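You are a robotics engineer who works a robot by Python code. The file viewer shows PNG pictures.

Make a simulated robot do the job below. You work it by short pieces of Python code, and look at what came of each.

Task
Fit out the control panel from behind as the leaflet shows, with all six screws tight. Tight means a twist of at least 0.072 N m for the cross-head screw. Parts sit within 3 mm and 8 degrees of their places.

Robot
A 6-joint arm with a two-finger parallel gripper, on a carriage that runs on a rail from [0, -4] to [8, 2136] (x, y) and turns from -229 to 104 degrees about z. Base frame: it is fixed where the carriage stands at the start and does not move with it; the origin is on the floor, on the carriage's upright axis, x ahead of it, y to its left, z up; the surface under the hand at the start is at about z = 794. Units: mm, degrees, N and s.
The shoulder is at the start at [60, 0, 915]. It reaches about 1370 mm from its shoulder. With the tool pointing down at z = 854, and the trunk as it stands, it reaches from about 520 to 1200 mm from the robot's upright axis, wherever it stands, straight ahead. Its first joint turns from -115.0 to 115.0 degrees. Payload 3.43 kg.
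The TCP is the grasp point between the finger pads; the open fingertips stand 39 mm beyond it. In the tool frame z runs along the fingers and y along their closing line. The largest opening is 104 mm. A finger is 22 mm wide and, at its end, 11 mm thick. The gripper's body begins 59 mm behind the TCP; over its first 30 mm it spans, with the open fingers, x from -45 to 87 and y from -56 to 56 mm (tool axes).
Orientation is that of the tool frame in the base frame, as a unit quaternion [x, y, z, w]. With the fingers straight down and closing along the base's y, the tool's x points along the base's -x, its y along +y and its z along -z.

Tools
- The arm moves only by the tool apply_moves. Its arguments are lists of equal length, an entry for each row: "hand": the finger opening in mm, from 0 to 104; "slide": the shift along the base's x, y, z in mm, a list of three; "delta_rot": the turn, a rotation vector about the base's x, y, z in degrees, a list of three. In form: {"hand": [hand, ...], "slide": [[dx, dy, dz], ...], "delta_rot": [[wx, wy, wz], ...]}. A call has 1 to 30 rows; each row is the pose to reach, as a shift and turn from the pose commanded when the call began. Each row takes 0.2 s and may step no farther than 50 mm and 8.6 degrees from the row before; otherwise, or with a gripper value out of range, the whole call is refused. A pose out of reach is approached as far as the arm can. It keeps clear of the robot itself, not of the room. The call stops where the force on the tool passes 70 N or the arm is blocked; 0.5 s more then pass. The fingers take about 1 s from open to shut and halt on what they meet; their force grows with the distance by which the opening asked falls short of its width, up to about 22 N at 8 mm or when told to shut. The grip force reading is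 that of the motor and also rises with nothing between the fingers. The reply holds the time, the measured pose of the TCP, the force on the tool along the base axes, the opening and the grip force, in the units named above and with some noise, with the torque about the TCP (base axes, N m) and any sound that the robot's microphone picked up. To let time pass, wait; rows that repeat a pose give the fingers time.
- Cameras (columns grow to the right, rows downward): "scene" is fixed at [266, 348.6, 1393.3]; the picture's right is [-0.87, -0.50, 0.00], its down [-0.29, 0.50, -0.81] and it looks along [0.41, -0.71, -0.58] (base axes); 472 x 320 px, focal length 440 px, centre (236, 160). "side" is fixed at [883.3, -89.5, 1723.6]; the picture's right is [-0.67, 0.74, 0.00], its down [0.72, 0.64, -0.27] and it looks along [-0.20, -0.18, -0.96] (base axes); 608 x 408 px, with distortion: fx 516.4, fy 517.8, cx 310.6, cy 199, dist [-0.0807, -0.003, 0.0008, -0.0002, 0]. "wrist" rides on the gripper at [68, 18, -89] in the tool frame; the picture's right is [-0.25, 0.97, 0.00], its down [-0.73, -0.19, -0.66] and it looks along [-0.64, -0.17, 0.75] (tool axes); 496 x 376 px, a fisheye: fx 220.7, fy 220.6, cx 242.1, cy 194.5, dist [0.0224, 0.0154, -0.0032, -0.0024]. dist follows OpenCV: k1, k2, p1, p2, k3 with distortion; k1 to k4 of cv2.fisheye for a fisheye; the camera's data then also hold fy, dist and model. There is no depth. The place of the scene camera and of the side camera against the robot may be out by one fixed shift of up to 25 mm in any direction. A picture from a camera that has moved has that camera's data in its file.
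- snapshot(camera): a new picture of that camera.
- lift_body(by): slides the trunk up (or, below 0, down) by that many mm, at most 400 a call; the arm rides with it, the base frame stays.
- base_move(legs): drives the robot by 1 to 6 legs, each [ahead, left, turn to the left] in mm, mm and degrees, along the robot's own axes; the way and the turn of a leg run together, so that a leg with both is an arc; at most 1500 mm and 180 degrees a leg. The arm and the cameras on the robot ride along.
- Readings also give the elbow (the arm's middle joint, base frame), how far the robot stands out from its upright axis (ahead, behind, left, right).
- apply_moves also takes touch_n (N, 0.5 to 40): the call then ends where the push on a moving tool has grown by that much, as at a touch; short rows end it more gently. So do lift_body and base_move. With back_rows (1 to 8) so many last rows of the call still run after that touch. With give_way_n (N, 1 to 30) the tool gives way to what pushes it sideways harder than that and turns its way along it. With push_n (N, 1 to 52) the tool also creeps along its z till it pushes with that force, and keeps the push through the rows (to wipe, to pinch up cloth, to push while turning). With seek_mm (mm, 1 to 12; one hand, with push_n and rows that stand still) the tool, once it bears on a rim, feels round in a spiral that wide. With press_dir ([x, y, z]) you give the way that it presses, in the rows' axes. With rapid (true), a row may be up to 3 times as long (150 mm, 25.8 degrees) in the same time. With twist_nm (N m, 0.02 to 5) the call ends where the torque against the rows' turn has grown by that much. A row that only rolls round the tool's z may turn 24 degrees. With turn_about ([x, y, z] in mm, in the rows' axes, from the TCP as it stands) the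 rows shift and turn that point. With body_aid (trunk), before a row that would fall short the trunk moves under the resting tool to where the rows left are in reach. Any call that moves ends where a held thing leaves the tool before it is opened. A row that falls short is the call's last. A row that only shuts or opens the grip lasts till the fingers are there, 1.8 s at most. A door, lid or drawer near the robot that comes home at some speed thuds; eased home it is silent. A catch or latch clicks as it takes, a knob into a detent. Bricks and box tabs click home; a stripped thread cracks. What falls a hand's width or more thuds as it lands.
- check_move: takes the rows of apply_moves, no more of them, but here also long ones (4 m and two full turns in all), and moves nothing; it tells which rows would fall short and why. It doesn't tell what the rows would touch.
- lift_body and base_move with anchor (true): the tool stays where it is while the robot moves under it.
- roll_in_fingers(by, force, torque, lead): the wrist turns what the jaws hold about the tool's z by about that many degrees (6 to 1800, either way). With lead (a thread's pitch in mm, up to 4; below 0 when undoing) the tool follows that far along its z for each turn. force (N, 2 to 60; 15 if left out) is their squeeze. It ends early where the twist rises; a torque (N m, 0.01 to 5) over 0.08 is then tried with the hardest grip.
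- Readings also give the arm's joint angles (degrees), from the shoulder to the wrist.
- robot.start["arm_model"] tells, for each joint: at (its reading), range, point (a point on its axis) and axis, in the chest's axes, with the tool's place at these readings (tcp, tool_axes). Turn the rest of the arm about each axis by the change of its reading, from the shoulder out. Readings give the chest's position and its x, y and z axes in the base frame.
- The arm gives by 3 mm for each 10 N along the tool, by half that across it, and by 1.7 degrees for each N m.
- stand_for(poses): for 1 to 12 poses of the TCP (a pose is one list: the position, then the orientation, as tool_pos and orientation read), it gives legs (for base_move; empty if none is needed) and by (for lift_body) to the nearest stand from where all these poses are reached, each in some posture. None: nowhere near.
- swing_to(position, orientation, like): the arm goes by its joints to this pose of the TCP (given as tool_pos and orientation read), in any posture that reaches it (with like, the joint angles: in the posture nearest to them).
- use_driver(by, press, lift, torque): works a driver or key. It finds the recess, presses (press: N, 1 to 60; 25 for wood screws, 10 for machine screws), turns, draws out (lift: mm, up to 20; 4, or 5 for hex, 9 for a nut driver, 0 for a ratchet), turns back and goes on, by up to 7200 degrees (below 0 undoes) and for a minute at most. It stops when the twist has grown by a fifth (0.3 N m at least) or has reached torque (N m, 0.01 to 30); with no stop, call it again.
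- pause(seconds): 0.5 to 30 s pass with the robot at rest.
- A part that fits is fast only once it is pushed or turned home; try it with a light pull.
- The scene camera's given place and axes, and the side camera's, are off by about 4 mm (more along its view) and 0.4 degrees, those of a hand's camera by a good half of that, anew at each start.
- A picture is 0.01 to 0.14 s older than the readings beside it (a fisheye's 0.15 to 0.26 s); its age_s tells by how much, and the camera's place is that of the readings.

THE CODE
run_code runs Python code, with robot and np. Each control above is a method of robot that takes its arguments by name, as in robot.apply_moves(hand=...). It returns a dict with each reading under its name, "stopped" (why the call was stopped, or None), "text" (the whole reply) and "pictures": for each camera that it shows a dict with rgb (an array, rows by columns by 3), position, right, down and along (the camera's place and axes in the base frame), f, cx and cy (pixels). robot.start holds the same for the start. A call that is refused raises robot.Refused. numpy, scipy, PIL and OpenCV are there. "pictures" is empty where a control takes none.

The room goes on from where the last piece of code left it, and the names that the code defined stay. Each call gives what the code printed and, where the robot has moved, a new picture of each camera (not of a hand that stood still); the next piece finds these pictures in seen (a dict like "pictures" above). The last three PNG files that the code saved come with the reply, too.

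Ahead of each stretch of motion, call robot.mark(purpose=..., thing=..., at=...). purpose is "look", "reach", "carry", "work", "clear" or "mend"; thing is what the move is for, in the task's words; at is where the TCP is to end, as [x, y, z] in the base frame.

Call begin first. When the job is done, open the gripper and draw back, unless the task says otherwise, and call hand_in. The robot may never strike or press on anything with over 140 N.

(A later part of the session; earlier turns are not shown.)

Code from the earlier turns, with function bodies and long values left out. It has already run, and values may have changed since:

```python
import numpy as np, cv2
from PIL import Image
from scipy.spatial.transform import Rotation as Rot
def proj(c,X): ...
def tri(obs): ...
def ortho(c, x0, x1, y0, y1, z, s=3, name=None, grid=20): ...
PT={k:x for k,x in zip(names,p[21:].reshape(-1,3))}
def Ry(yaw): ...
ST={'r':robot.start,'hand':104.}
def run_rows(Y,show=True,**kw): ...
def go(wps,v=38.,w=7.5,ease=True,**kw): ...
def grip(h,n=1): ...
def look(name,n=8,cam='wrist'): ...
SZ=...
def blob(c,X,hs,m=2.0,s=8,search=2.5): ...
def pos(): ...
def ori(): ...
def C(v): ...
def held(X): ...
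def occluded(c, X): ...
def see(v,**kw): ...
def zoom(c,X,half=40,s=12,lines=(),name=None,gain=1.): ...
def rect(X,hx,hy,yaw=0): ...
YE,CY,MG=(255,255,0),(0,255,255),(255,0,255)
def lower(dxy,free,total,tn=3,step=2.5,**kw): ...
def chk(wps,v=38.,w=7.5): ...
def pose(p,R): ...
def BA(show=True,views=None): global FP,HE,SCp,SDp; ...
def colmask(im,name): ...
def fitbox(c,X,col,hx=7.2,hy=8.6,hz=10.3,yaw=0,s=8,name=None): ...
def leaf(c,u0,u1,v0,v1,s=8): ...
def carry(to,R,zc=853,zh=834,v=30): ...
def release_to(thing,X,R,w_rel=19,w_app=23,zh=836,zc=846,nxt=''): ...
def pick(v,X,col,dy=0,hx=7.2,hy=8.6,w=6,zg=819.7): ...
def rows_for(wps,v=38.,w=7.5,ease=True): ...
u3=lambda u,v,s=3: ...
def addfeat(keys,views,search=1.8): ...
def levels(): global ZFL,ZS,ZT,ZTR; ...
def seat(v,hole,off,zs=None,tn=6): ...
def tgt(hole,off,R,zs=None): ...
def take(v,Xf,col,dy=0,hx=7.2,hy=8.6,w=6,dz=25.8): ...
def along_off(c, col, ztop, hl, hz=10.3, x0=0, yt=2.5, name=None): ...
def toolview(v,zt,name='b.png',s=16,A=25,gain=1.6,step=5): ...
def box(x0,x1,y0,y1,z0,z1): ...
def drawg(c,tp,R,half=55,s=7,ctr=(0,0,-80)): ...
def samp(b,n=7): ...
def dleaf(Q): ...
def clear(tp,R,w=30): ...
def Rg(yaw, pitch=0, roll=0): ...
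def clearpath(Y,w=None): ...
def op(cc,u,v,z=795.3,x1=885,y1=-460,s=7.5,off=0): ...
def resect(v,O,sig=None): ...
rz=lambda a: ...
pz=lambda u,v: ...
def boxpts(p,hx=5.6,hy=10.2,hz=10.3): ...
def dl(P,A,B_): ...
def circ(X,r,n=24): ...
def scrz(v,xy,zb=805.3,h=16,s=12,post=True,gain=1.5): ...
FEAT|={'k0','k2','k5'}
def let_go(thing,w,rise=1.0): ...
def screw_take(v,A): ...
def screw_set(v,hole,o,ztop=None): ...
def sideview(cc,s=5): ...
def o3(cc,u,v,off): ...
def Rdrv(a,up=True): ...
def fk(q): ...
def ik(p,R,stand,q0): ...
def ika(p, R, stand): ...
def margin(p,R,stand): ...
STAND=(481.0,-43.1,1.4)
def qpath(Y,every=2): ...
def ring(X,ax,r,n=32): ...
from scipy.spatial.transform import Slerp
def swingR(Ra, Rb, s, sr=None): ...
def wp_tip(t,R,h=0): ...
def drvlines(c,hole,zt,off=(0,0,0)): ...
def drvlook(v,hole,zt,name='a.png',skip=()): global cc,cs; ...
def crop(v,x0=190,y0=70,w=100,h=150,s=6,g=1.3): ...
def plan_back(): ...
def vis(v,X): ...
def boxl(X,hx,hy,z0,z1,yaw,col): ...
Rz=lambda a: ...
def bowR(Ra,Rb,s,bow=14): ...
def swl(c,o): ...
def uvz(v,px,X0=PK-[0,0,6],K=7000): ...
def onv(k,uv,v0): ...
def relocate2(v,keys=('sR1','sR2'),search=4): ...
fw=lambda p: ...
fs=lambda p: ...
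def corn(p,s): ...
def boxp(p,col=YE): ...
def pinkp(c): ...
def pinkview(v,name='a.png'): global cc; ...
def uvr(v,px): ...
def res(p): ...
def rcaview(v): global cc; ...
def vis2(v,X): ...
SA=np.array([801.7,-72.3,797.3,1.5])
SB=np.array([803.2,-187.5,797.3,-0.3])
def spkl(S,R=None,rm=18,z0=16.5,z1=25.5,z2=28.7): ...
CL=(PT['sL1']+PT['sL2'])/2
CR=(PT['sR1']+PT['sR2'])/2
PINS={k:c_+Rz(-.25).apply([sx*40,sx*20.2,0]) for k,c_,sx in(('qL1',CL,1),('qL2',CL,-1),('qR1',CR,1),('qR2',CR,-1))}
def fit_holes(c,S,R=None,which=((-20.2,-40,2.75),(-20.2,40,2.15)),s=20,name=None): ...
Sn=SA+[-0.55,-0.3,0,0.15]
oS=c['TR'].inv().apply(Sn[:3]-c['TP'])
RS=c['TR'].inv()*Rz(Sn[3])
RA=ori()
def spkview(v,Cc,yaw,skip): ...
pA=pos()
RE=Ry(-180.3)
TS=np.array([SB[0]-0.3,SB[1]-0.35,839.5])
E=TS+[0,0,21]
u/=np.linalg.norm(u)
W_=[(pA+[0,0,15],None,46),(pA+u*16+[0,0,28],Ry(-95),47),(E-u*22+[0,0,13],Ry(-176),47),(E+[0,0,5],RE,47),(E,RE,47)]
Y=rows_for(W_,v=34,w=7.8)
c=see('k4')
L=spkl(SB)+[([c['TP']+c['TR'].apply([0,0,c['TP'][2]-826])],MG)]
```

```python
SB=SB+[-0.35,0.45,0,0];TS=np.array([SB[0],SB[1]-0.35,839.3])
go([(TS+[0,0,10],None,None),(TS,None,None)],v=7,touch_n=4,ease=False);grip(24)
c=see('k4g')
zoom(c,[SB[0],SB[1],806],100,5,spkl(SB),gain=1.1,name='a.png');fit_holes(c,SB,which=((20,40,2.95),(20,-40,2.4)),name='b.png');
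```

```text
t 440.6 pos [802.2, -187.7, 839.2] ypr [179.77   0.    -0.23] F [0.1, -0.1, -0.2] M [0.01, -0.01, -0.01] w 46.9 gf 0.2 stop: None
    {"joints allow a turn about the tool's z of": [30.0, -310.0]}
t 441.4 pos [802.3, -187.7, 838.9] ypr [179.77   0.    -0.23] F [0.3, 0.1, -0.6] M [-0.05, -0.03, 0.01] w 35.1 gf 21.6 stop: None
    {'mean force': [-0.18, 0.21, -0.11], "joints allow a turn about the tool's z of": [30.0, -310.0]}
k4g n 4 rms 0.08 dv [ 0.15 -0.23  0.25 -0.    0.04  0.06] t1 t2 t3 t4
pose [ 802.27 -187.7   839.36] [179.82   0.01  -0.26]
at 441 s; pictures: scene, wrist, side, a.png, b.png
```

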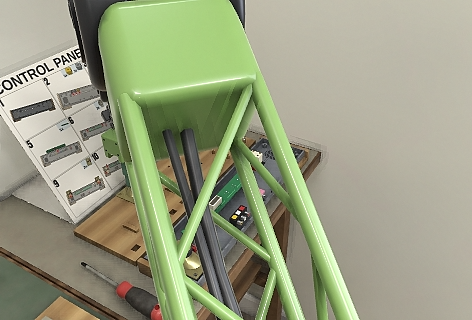

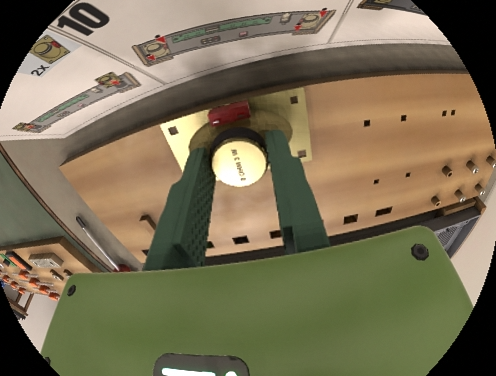

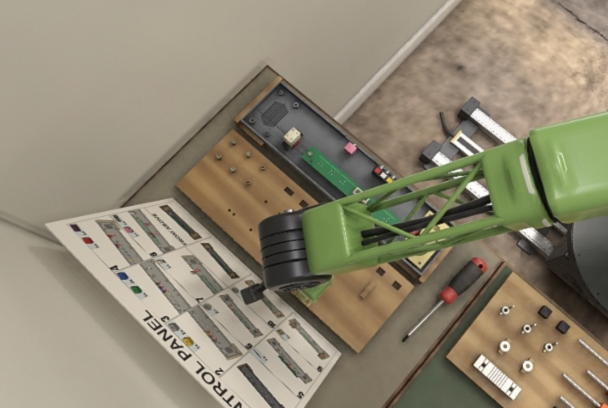

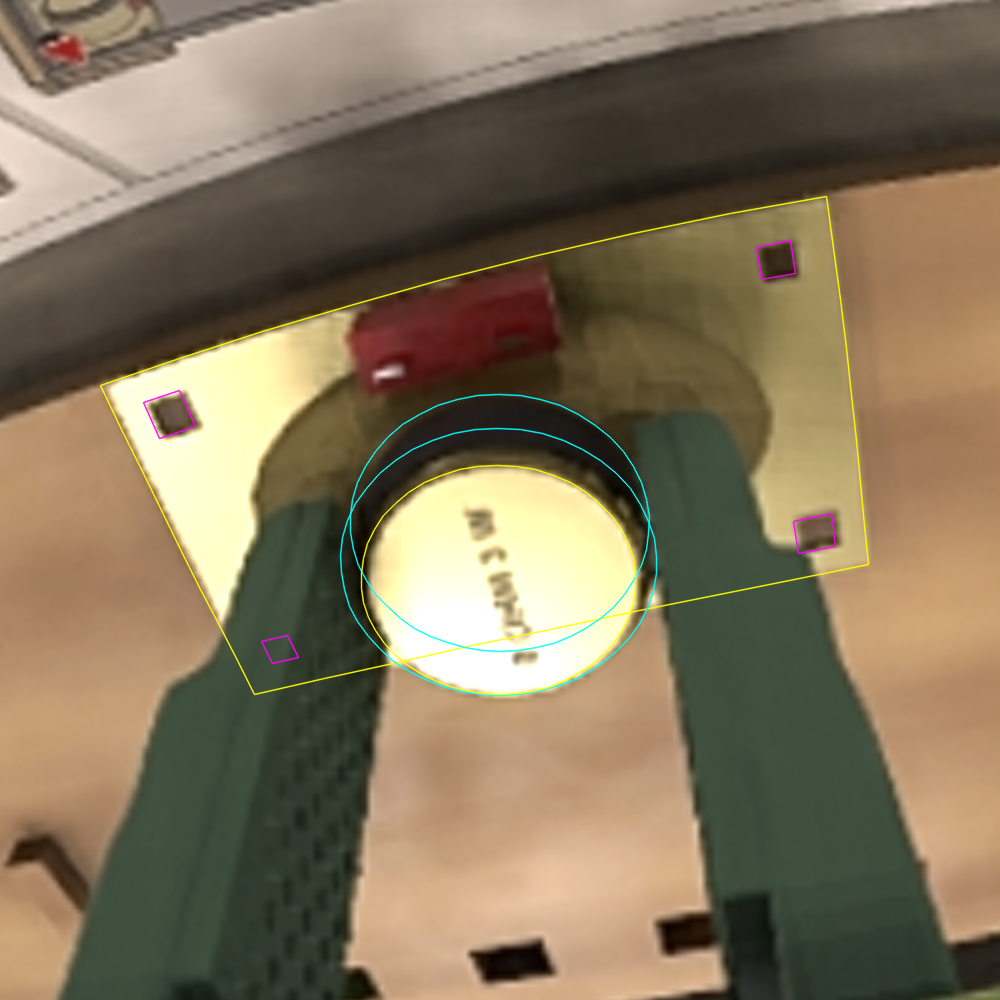

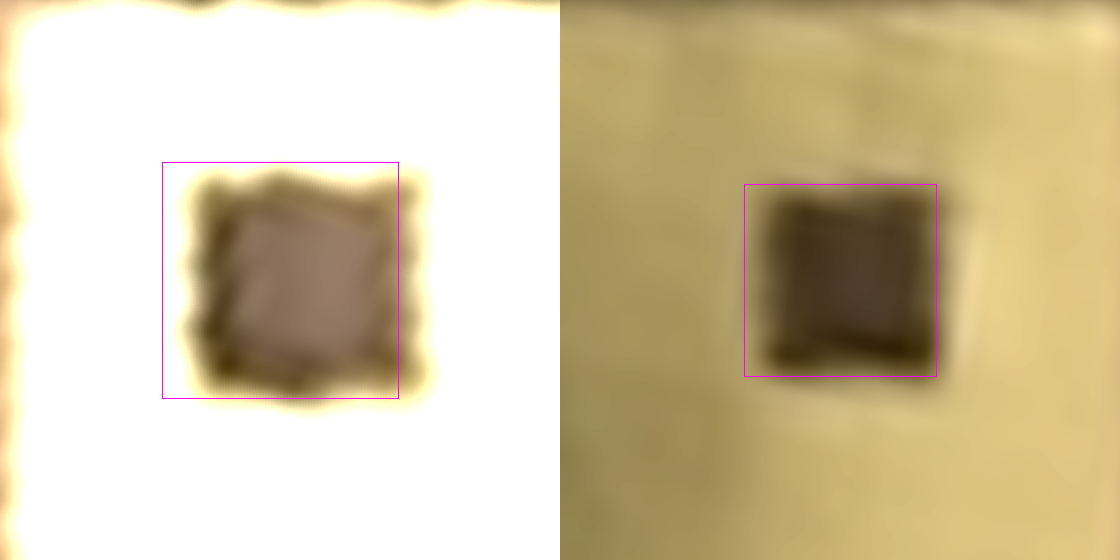

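```python
Sn=SB+[-0.1,-0.4,0,0];oS=c['TR'].inv().apply(Sn[:3]-c['TP']);RS=c['TR'].inv()*Rz(Sn[3]);print(oS)
RE=Rz(89.75)*RS.inv();E=np.r_[CR[:2],818.3]-RE.apply(oS);pA=pos();RA=ori();u=(E-pA)*[1,1,0];u/=np.linalg.norm(u)
robot.mark(purpose='carry',thing='right speaker',at=[float(E[0]),float(E[1]),850.5])
W_=[(pA+[0,0,13],RA,None),(pA+u*18+[0,0,36],Rz(4)*RA,None),(np.r_[E[:2]+[80,75],894],Rz(-24)*RE,None),(np.r_[E[:2]+[14,9],890],Rz(-1)*RE,None),(E+[0,0,10],RE,None),(E,RE,None)]
Y=rows_for(W_,v=30,w=7.5);qpath(Y);clearpath(Y)
sw=np.array(rect([621.5,-366.3,0],14,10))
for y in Y[-9:]:
    Rr=Rot.from_rotvec(y[3:6],degrees=True)*RA;o=pA+y[:3]+Rr.apply(oS);q=(Rr*RS).inv().apply(sw+[0,0,o[2]]-o);print(np.round(o),round(np.maximum(abs(q[:,0])-27.2,abs(q[:,1])-47.3).min(),1))
r=run_rows(Y)
c,o,R=spkview('k5',CR,89.75,['sR1','sR2'])
```

```text
[ 0.49047622 -0.4438605  42.0548802 ]
min margin [ 11.9  70.1  57.  163.7  50.5  31.2] max step [1.6 1.  1.2 0.  1.7 9.9] end [14. 57. 60.  0. 62. 33.]
min wall 34.7 leaf 37.5 bodyz 912
[ 668. -373.  852.] -13.6
[ 648. -394.  851.] -11.7
[ 628. -414.  850.] 8.9
[ 609. -428.  844.] 24.3
[ 601. -433.  829.] 29.4
[ 601. -433.  822.] 29.4
[ 601. -433.  819.] 29.4
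[ 601. -433.  818.] 29.4
[ 601. -433.  818.] 29.4
t 445.9 pos [600.0, -434.2, 859.9] ypr [-90.16  -0.     0.16] F [0.4, 0.5, -0.1] M [0.01, -0.04, 0.0] w 35.1 gf 21.7 stop: None
    {"joints allow a turn about the tool's z of": [140.0, -200.0]}
too few []
centre-target [-0.9  -0.58  9.76] rpy [ 0.28 -0.13 89.79]
at 446 s; pictures: scene, wrist, side, a.png, b.png
```

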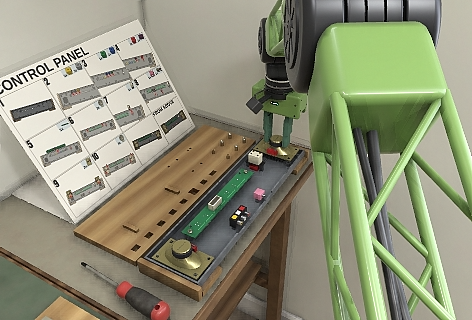

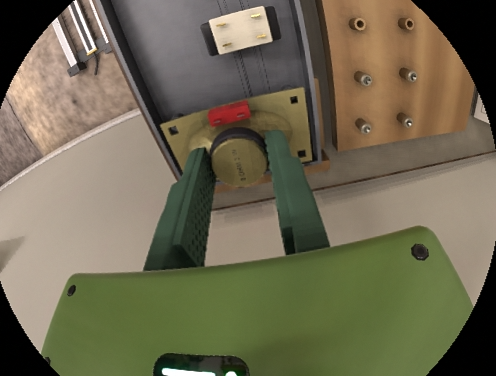

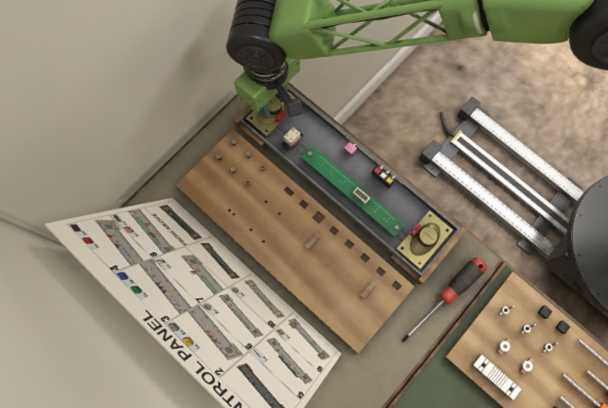

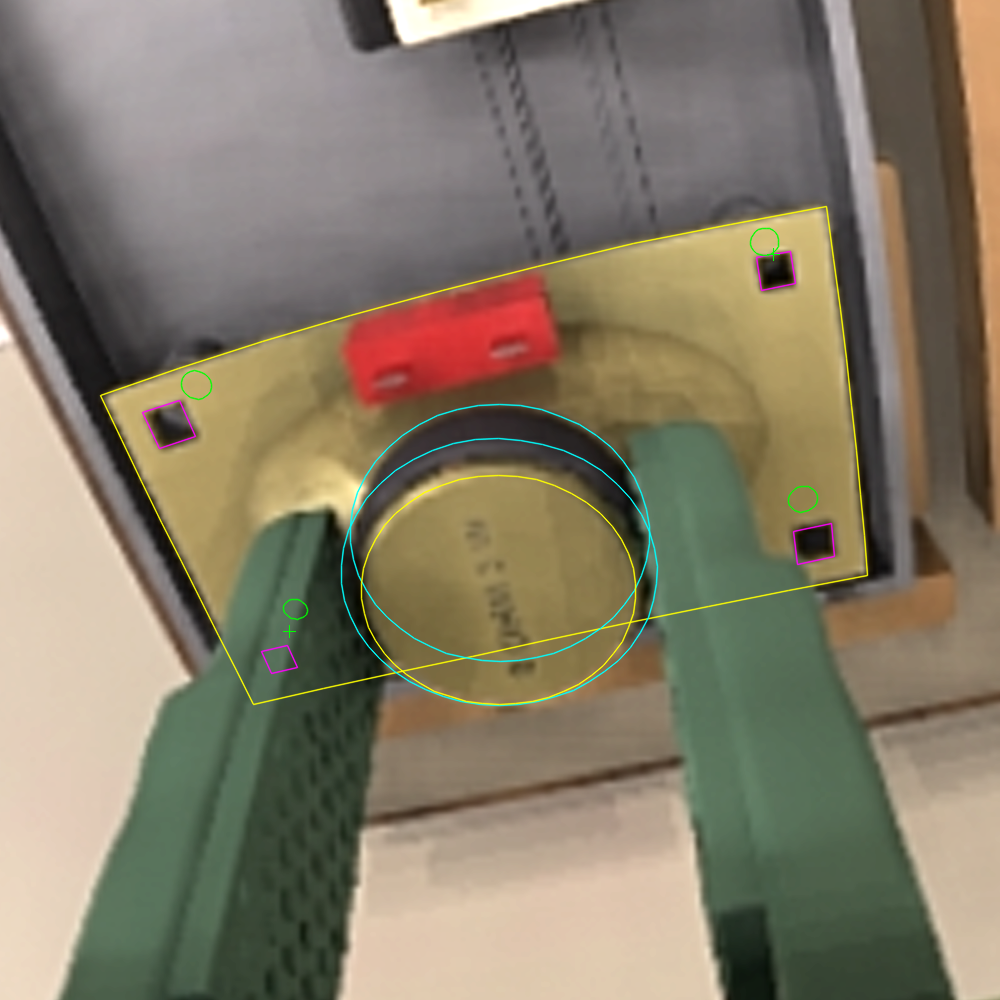

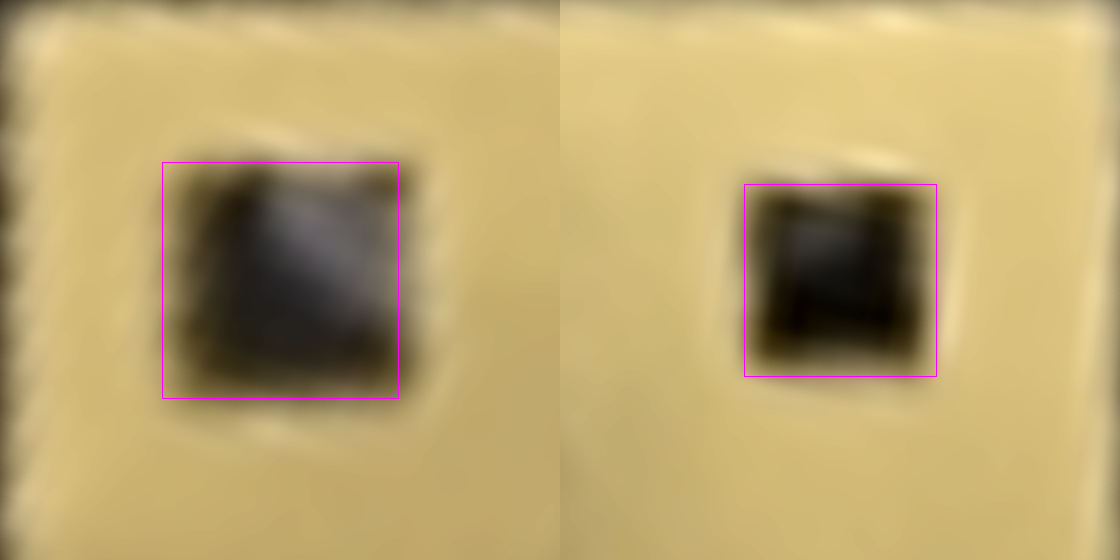

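```python
print({k:(np.round(PT[k],1).tolist(),SZ[k]) for k in sorted(FEAT)})
for nm,X in (('e1',[696.3,-374.0,804.7]),('e2',[736.5,-374.0,804.7])):
    O=[]
    for v in ('w2','w4','w5','r1','r1g','p4','p7','k4g','k5'):
        if not vis2(v,np.array(X)): continue
        Yb,con,im=blob(C(v),np.array(X),SZ['sR1'],search=3)
        print(nm,v,None if Yb is None else np.round(Yb,2),round(con,2))
```

```text
{'k0': ([697.8, -48.9, 795.2], (5.6, 7.1)), 'k1': ([697.6, -85.9, 795.3], (5.6, 7.1)), 'k2': ([697.5, -122.7, 795.2], (5.6, 7.1)), 'k3': ([697.3, -159.8, 795.3], (5.6, 7.1)), 'k4': ([697.1, -196.9, 795.2], (5.6, 7.1)), 'k5': ([697.0, -233.7, 795.3], (8.3, 8.3)), 'k6': ([696.7, -270.8, 795.3], (5.6, 7.1)), 'k7': ([696.5, -307.7, 795.4], (4.7, 9.3)), 'sL1': ([642.6, -83.6, 806.1], (2.2, 2.2)), 'sL2': ([562.8, -43.4, 806.2], (2.2, 2.2)), 'sR1': ([640.9, -453.2, 806.6], (2.2, 2.2)), 'sR2': ([561.5, -412.6, 806.6], (2.2, 2.2)), 't1': ([739.7, -291.9, 795.2], (2.0, 2.0)), 't2': ([739.4, -325.9, 795.4], (2.0, 2.0)), 't3': ([796.3, -353.5, 795.2], (2.0, 2.0)), 't4': ([796.3, -364.4, 795.2], (2.0, 2.0))}
e1 w2 [ 695.99 -373.25  804.7 ] 0.66
e1 w4 [ 696.01 -373.33  804.7 ] 0.59
e1 w5 [ 696.02 -373.32  804.7 ] 0.59
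e1 r1 [ 696.74 -373.    804.7 ] 0.76
e1 r1g [ 696.76 -373.11  804.7 ] 0.76
e1 p4 [ 695.19 -372.84  804.7 ] 0.42
e1 p7 [ 695.85 -372.7   804.7 ] 0.41
e1 k5 [ 694.31 -373.02  804.7 ] 0.74
e2 w2 [ 735.87 -373.48  804.7 ] 0.68
e2 w4 [ 735.92 -373.46  804.7 ] 0.66
e2 w5 [ 735.91 -373.45  804.7 ] 0.66
e2 r1 [ 736.32 -373.37  804.7 ] 0.77
e2 r1g [ 736.44 -373.33  804.7 ] 0.72
e2 p4 [ 735.21 -373.18  804.7 ] 0.48
e2 p7 [ 735.4 -372.7  804.7] 0.45
e2 k4g [ 736.77 -373.26  804.7 ] 0.74
e2 k5 [ 734.13 -372.82  804.7 ] 0.69
at 446 s; pictures: none, as the robot has not moved
```

```python
for nm,X in (('e1',[696.3,-373.3,804.7]),('e2',[736.3,-373.4,804.7])):
    O=[]
    for v in ('w2','w4','r1','r1g','p4','k4g','k4'):
        if not vis2(v,np.array(X)): continue
        Yb,con,im=blob(C(v),np.array(X),SZ['sR1'],search=2)
        if Yb is not None and con>.4:O.append((C(v),proj(C(v),Yb)))
    PT[nm]=tri(O)[0];SZ[nm]=(2.2,2.2);print(nm,np.round(PT[nm],2))
    FEAT.add(nm) if isinstance(FEAT,set) else FEAT.append(nm)
c=relocate2('k5',('e1','e2'),3);o=c['TP']+c['TR'].apply(oS);d=(CR-o)[:2];print(d)
d=(d+np.array([-0.5,0.05]))/2
r=lower(d,2,12,tn=3.5,step=1.3)
look('k6');c=relocate2('k6',('e1','e2'),3);o=c['TP']+c['TR'].apply(oS);R=c['TR']*RS;print(o-CR-[0,0,2])
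zoom(c,o+[0,0,6],100,5,[],gain=1.4,name='a.png');fit_holes(c,np.r_[o,0],R,which=((20,40,2.95),(20,-40,2.4),(-20,-40,2.95)),name='b.png');
```

```text
e1 [ 696.36 -373.95  803.68]
e2 [ 736.27 -373.9   804.14]
e1 [-1.5  0.9  0. ] 0.75
e2 [-1.7  1.1  0. ] 0.69
[ 1.021 -0.72   0.492 -0.    -0.001 -0.002] [[0.0, -0.0], [0.0, 0.1]]
pose [ 601.78 -434.77  860.88] [-90.21  -0.04   0.12]
[-0.17175833  1.29962647]
t 447.4 pos [602.5, -433.3, 855.2] ypr [-90.16  -0.     0.16] F [-1.0, 0.3, -0.5] M [0.0, 0.01, -0.01] w 35.1 gf 22.1 stop: stopped in row 5: the force on the tool changed by as much as was asked; the commanded pose now lies on the row's line, as far along as the tool got
    {"joints allow a turn about the tool's z of": [140.0, -200.0], 'stopped in row 5': "the force on the tool changed by as much as was asked; the commanded pose now lies on the row's line, as far along as the tool got"}
e1 [0.5 0.  0. ] 0.7
e2 [ 0.4 -0.2  0. ] 0.7
[-0.369 -0.059  0.006 -0.    -0.     0.001] [[-0.0, 0.1], [0.0, -0.1]]
pose [ 601.71 -433.4   855.44] [-90.06   0.01   0.12]
[0.06479618 0.07268609 4.81806697]
at 447 s; pictures: scene, wrist, side, a.png, b.png
```

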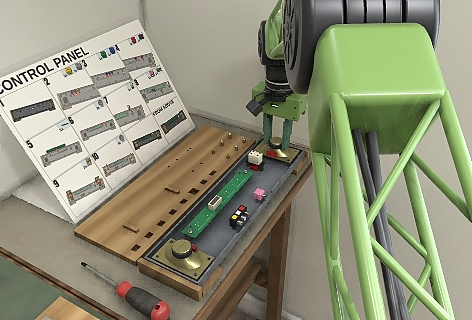

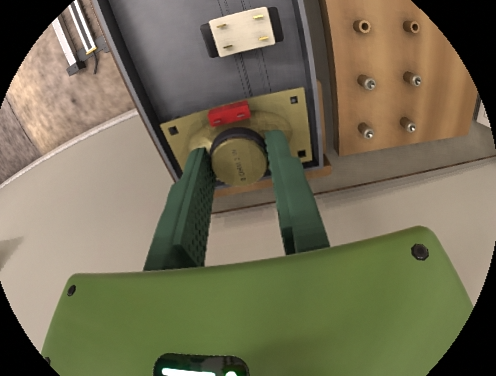

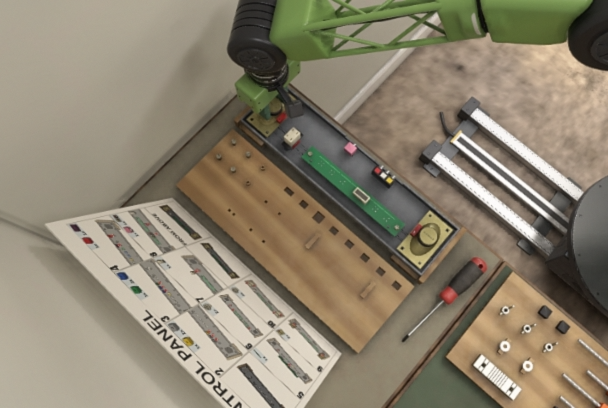

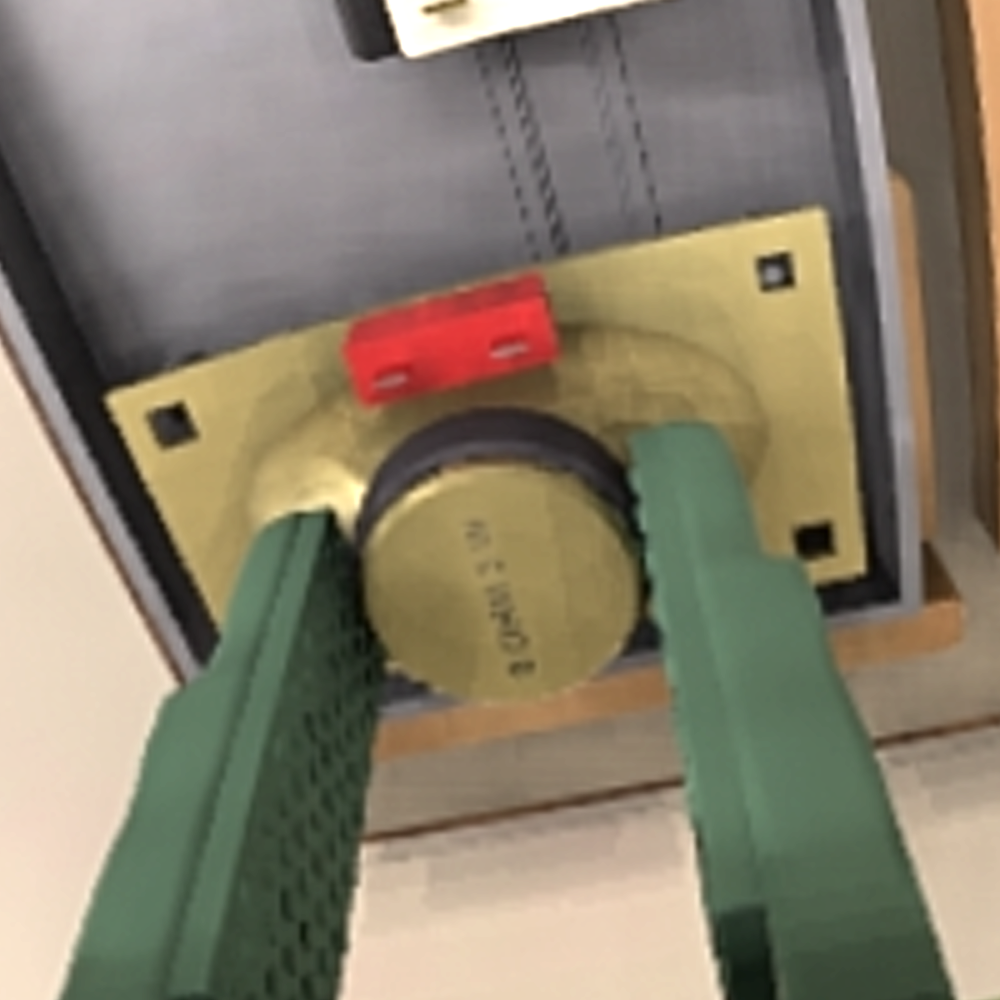

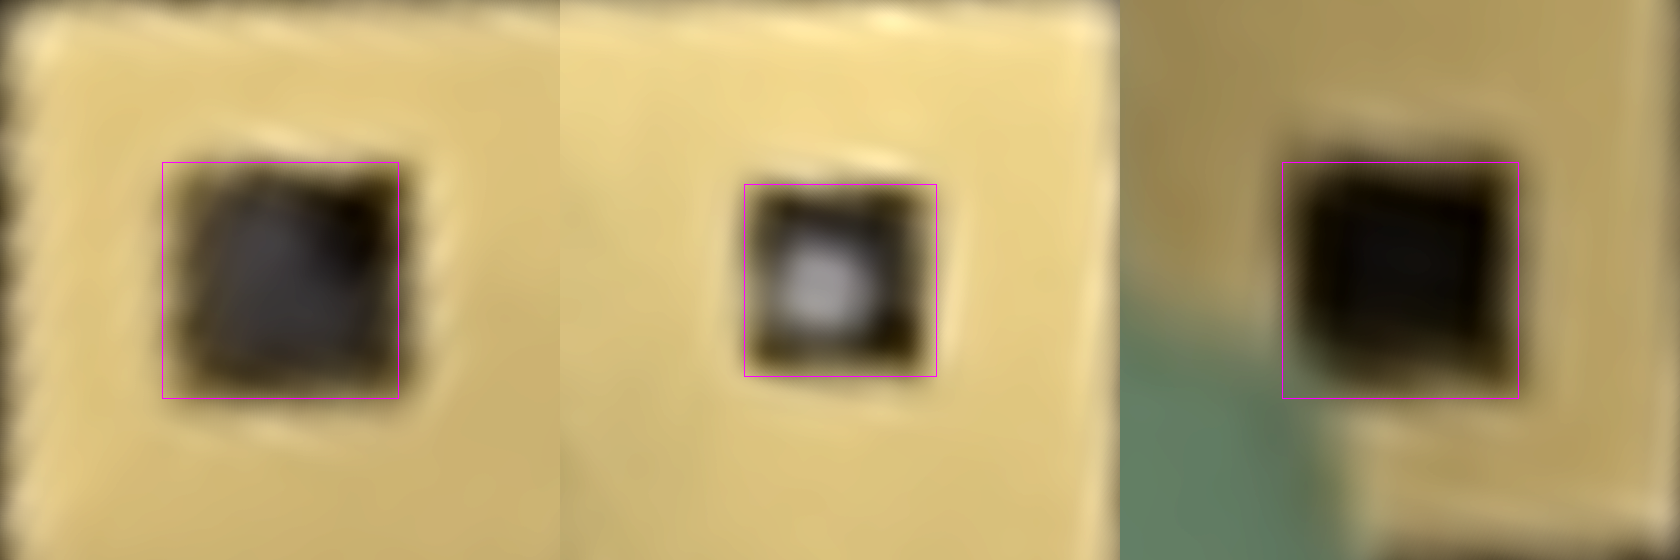

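```python
r=lower([-0.4,-0.55],0.0,6.6,tn=4.5,step=1.1)
look('k7');c=relocate2('k7',('e1','e2'),3);o=c['TP']+c['TR'].apply(oS);R=c['TR']*RS;print(o-CR-[0,0,2])
zoom(c,o+[0,0,6],100,5,[],gain=1.4,name='a.png');fit_holes(c,np.r_[o,0],R,which=((20,40,2.95),(20,-40,2.4),(-20,-40,2.95)),name='b.png');
```

```text
t 448.9 pos [602.3, -432.7, 849.1] ypr [-90.    -0.16   0.16] F [-0.1, 0.7, 1.6] M [-0.03, -0.13, 0.0] w 35.1 gf 22.0 stop: None
    {"joints allow a turn about the tool's z of": [140.0, -200.0]}
e1 [-0.   0.5  0. ] 0.7
e2 [-0.4  0.4  0. ] 0.69
[-0.198 -0.466  0.408  0.    -0.001  0.   ] [[-0.1, 0.1], [0.1, -0.1]]
pose [ 601.76 -433.56  850.54] [-89.97  -0.22   0.1 ]
[ 0.27566919 -0.10873559 -0.08111847]
at 449 s; pictures: scene, wrist, side, a.png, b.png
```

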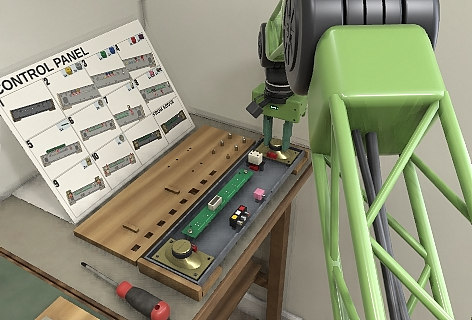

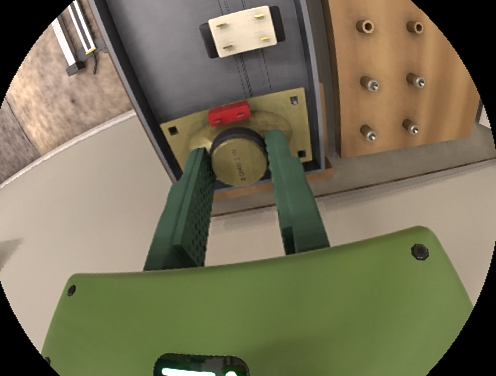

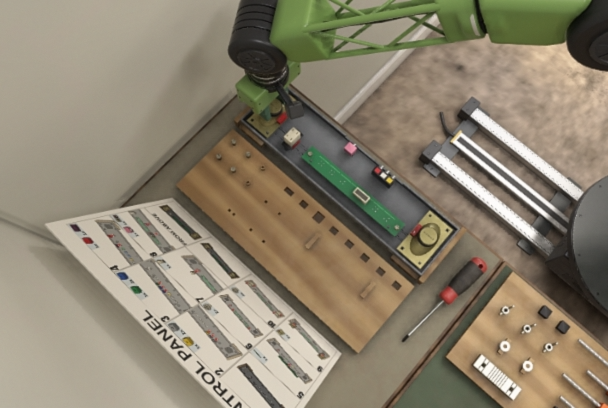

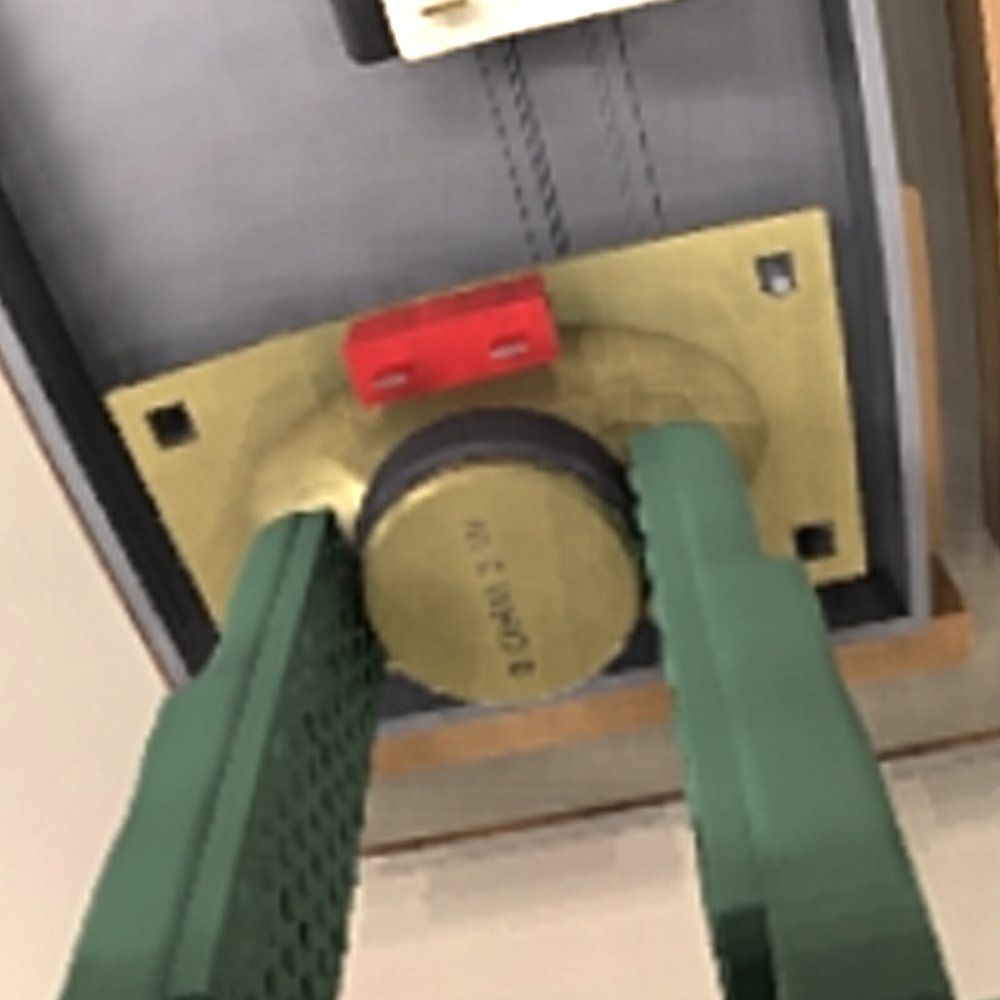

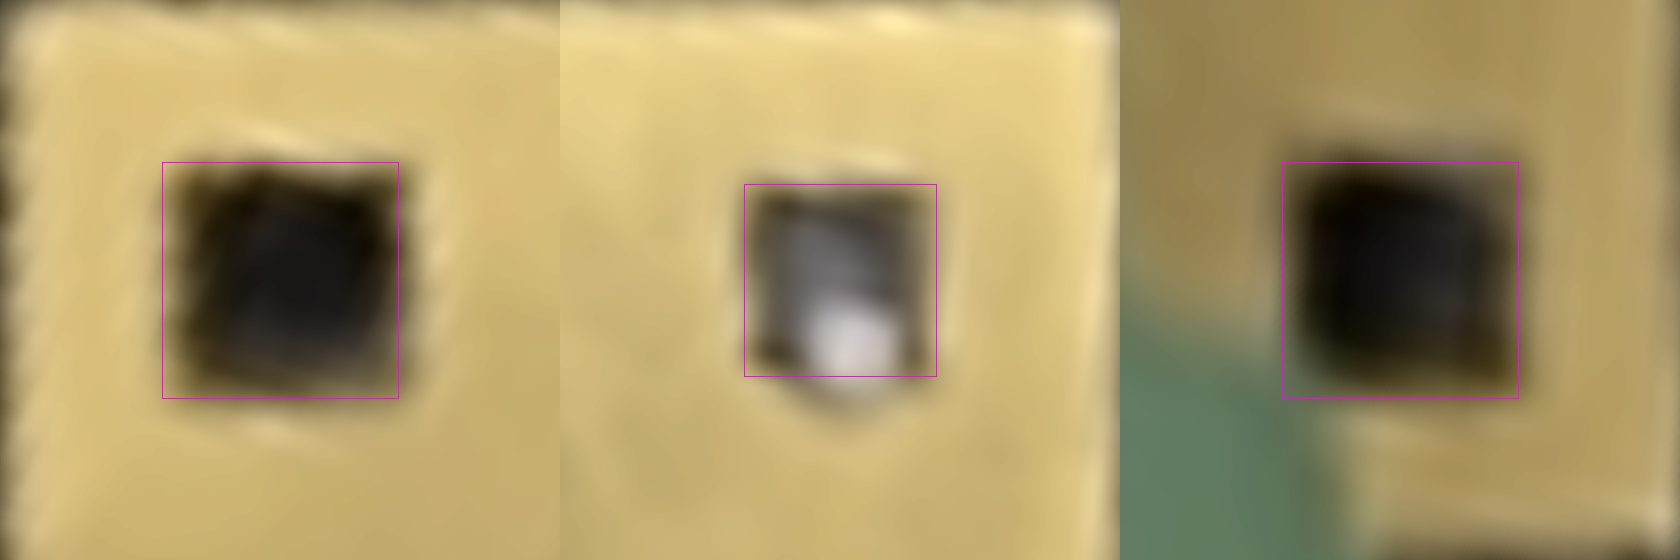

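```python
SCR={'a':np.array([696.2,-411.6]),'b':np.array([696.1,-449.]),'c':np.array([736.4,-411.6]),'d':np.array([736.4,-449.3])}
ims=[]
for v,k in (('k7','a'),('k7','b'),('w4','c'),('s1g','a'),('r1g','a'),('s2g','c')):
    q=np.r_[SCR[k],804.7];L=[(circ(q,4.75),YE),(circ(q+[0,0,2],4.75),CY),([q+[0,0,3.6]],MG)]
    hf=2200/np.linalg.norm(C(v)['position']-q);ims.append(zoom(C(v),q,hf,300/hf,L,gain=1.5)[:598,:598])
Image.fromarray(np.vstack([np.hstack(ims[:3]),np.hstack(ims[3:])])).save('a.png')
ims=[]
for v,X in (('k3',PT['sL2']),('r4',PT['sL2']),('k3',PT['sL1']),('p2',PINS['qR2']),('p1',PT['sR1']),('k7',PT['sR1'])):
    im=ortho(C(v),X[0]-25,X[0]+25,X[1]-25,X[1]+25,813.3,12,None,5);im=np.clip(im*1.7,0,255).astype(np.uint8);cv2.drawMarker(im,(300,300),(255,0,255),cv2.MARKER_CROSS,14,1);ims.append(im[:598,:598])
Image.fromarray(np.vstack([np.hstack(ims[:3]),np.hstack(ims[3:])])).save('b.png')
```

```text
at 449 s; pictures: a.png, b.png
```

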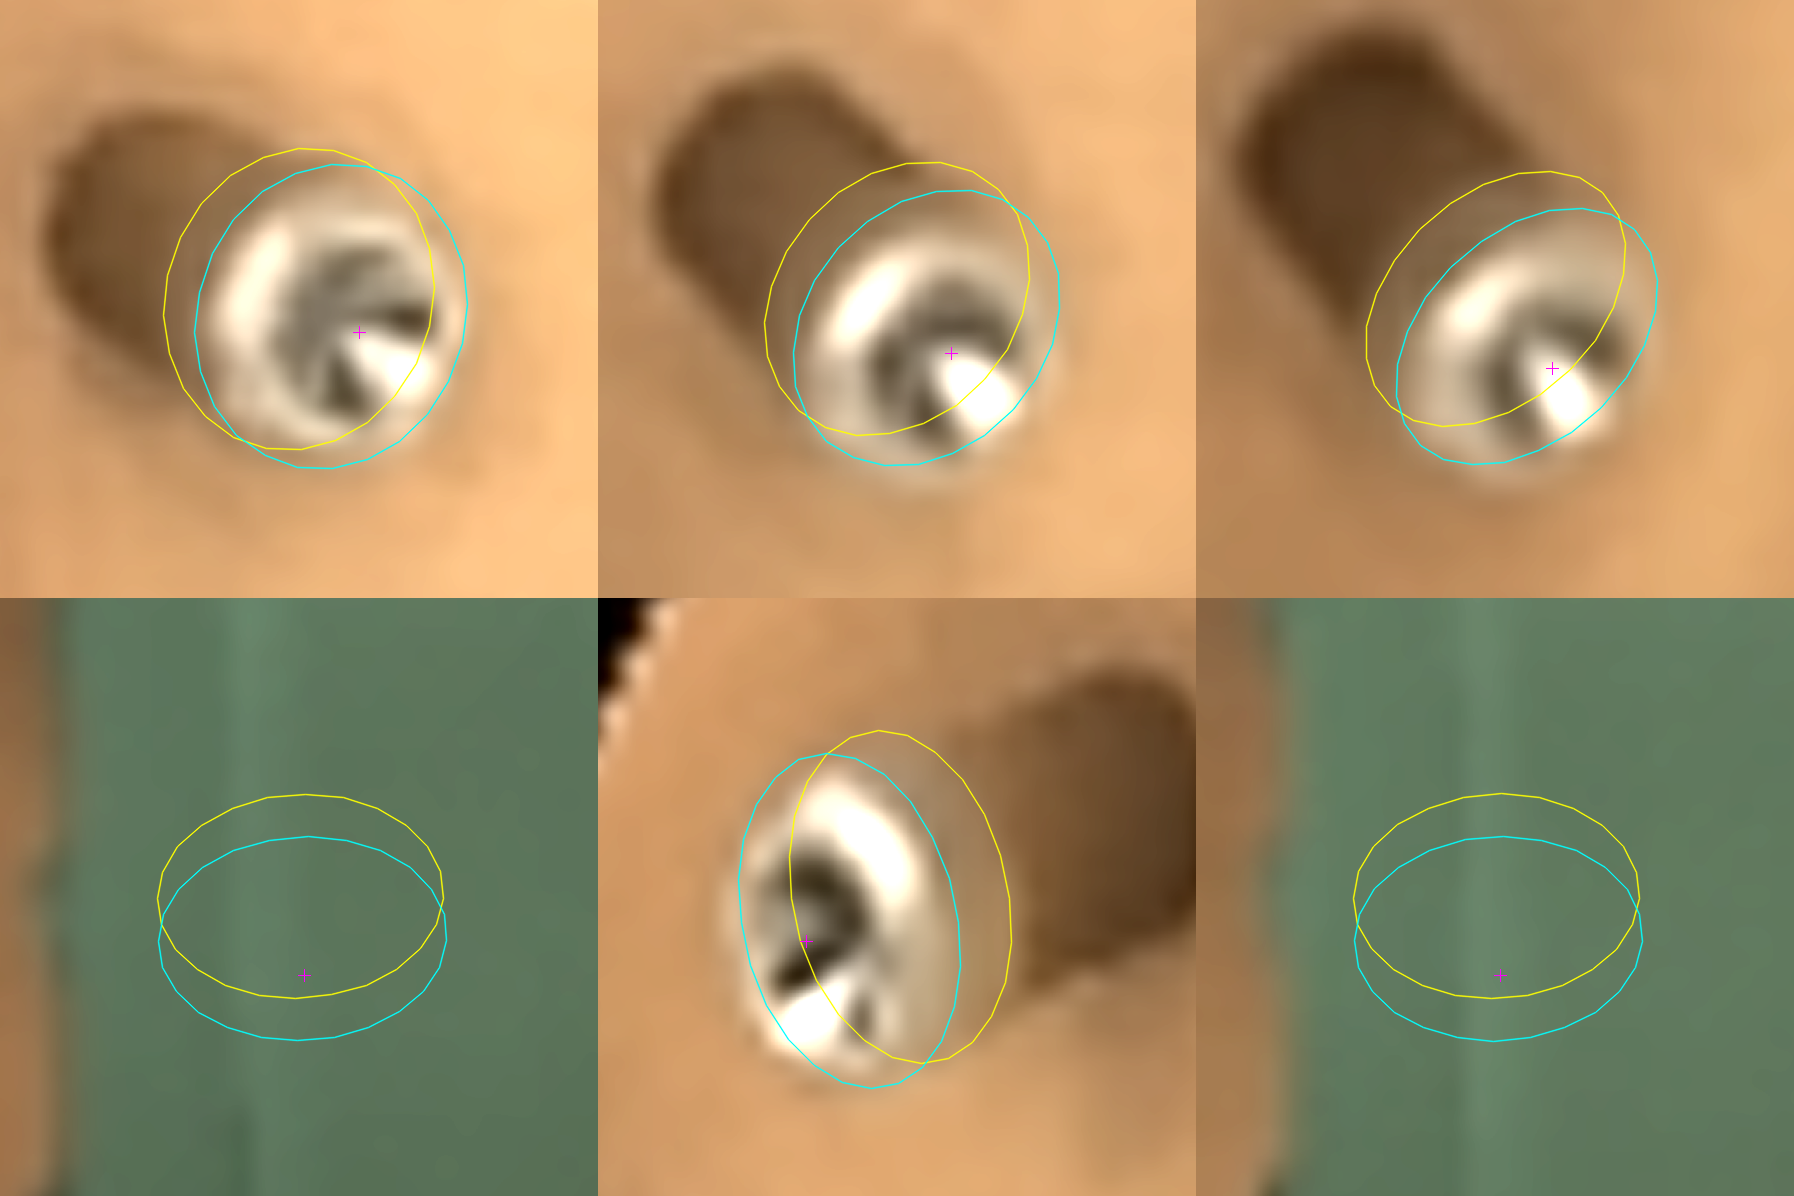

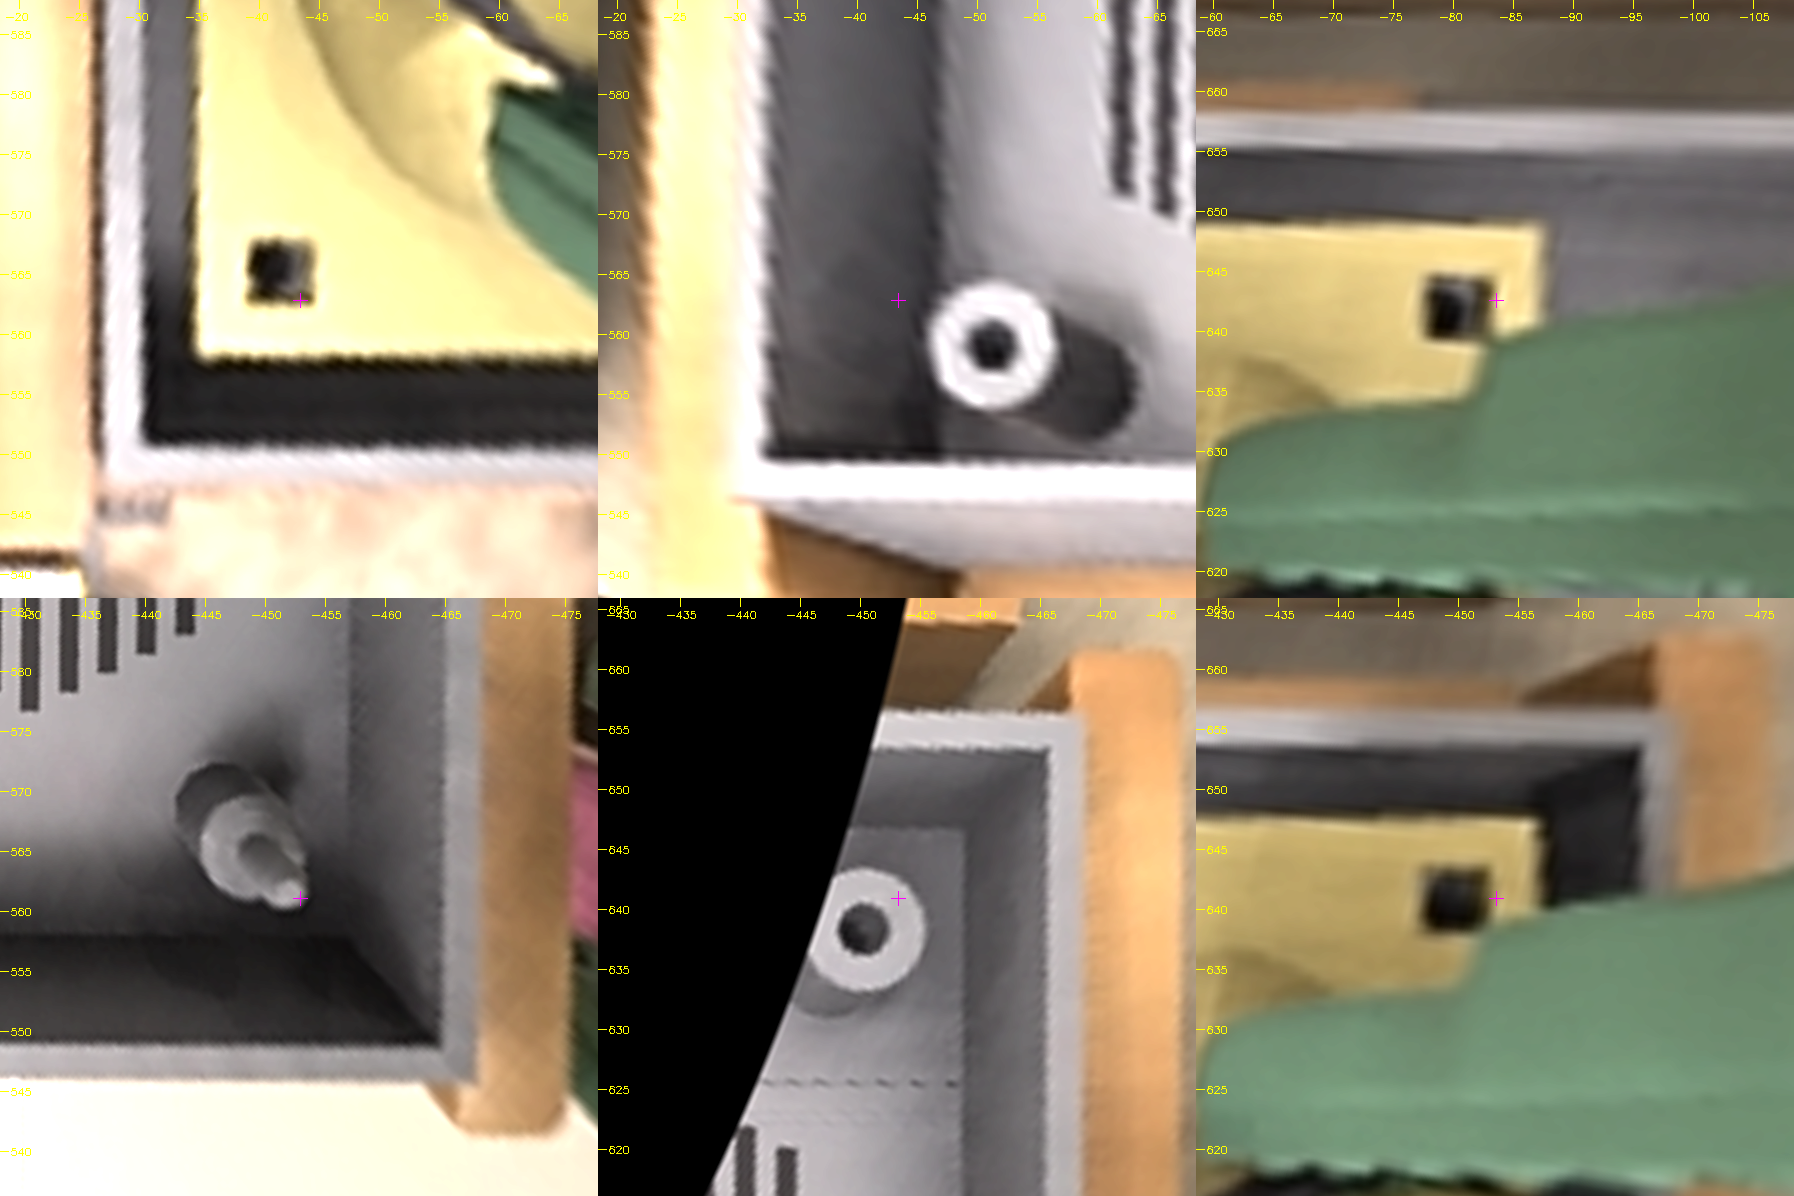

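```python
for k in ('sL1','sL2','sR1','sR2'):
    FEAT.discard(k) if isinstance(FEAT,set) else FEAT.remove(k)
def scr_hover(v,key,yaw,name,up=14,h0=None):
    R=Ry(yaw);T=np.r_[SCR[key]+R.apply([-4,0.35,0])[:2],823.9];E=T+[0,0,12];pA=pos();RA=ori();u=(E-pA)*[1,1,0];Ld=np.linalg.norm(u);u/=Ld
    robot.mark(purpose='reach',thing=name,at=[float(x) for x in T]);h=ST['hand']
    zc=max(pA[2]+up,868)
    W=[(pA+[0,0,up],RA,h),(np.r_[pA[:2]+u[:2]*min(16,Ld*.2),zc+8],Slerp([0,1],Rot.concatenate([RA,R]))(0.06),h),(np.r_[E[:2]-u[:2]*min(16,Ld*.2),zc-4],R,15),(E+[0,0,7],R,15),(E,R,15)]
    return W,T,R
W_,T,Rt=scr_hover('u1','a',-180,'first speaker screw',up=19)
Y=rows_for(W_,v=30,w=7.8);qpath(Y);o=clearpath(Y);print(np.round(pos()+Y[:,:3])[::2])
for k,yaw in (('sR2',180),('sR1',0),('sL2',180),('sL1',0)): print(k,np.round(clear(np.r_[PT[k][:2]+Ry(yaw).apply([-4,0,0])[:2],831],Ry(yaw),15),1),np.round(ika(np.r_[PT[k][:2],831],Ry(yaw),STAND)[0]))
for k in SCR: print(k,[np.round(clear(np.r_[SCR[k],823.9],Ry(y),15)[0],1) for y in (0,180)],np.round(ika(np.r_[SCR[k],850],Ry(180),STAND)[0]))
```

```text
min margin [ 12.   75.4  49.6 163.7  47.9  44.7] max step [0.7 0.9 1.7 0.  1.7 8.6] end [ 10.  62.  52.  -0.  66. 127.]
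min wall 34.1 leaf 123.8 bodyz 895
[[ 602. -434.  864.]
 [ 624. -428.  878.]
 [ 636. -425.  877.]
 [ 643. -424.  877.]
 [ 649. -422.  875.]
 [ 654. -421.  873.]
 [ 662. -419.  870.]
 [ 673. -417.  867.]
 [ 692. -412.  844.]
 [ 692. -412.  836.]
 [ 692. -412.  836.]]
sR2 [ 55.4 237.5 890. ] [ 16.  55.  70.  -0.  55. 121.]
sR1 [ 14.8 195.4 890. ] [ 13.  63.  51.   0.  66. -56.]
sL2 [424.6 236.3 890. ] [ -0.  38. 115.  -0.  27. 137.]
sL1 [384.4 193.7 890. ] [ -2.  42. 103.   0.  35. -41.]
a [np.float64(56.4), np.float64(56.4)] [  9.  62.  51.   0.  67. 127.]
b [np.float64(19.0), np.float64(19.0)] [ 11.  66.  41.   0.  73. 126.]
c [np.float64(56.4), np.float64(56.4)] [  8.  65.  43.   0.  72. 129.]
d [np.float64(18.7), np.float64(18.7)] [  9.  71.  29.   0.  80. 128.]
at 449 s; pictures: none, as the robot has not moved
```

```python
let_go('right speaker',45,rise=1.0)
W_,T,Rt=scr_hover('u1','a',-180,'first speaker screw',up=18)
r=run_rows(rows_for(W_,v=30,w=7.8))
def scr_check(v,key):
    c=see(v);q=np.r_[SCR[key],804.7];L=[(circ(q,4.75),YE),(circ(q+[0,0,2],4.75),CY),([q+[0,0,3.6]],MG)]
    print('screw in tool',np.round(c['TR'].inv().apply(q-c['TP']),2))
    return c,zoom(c,q,25,14,L,gain=1.5)
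c,im=scr_check('u1','a');Image.fromarray(im).save('a.png')
```

```text
t 449.9 pos [602.2, -432.7, 849.1] ypr [-90.    -0.24  -0.08] F [-0.3, -0.5, -0.3] M [0.01, -0.03, -0.02] w 44.7 gf 0.0 stop: None
    {"joints allow a turn about the tool's z of": [140.0, -200.0]}
t 454.3 pos [692.9, -411.4, 836.6] ypr [179.66   0.23   0.  ] F [-0.6, -0.4, -0.4] M [-0.03, -0.01, 0.03] w 14.8 gf 0.0 stop: None
    {"joints allow a turn about the tool's z of": [40.0, -300.0]}
u1 n 10 rms 0.25 dv [ 0.    0.34  0.01  0.   -0.2   0.05] e1 e2 k4 k5 k6 k7 t1 t2 t3 t4
pose [ 692.53 -411.7   836.62] [179.69   0.05   0.06]
screw in tool [ 3.7  -0.09 31.91]
at 454 s; pictures: scene, wrist, side, a.png
```

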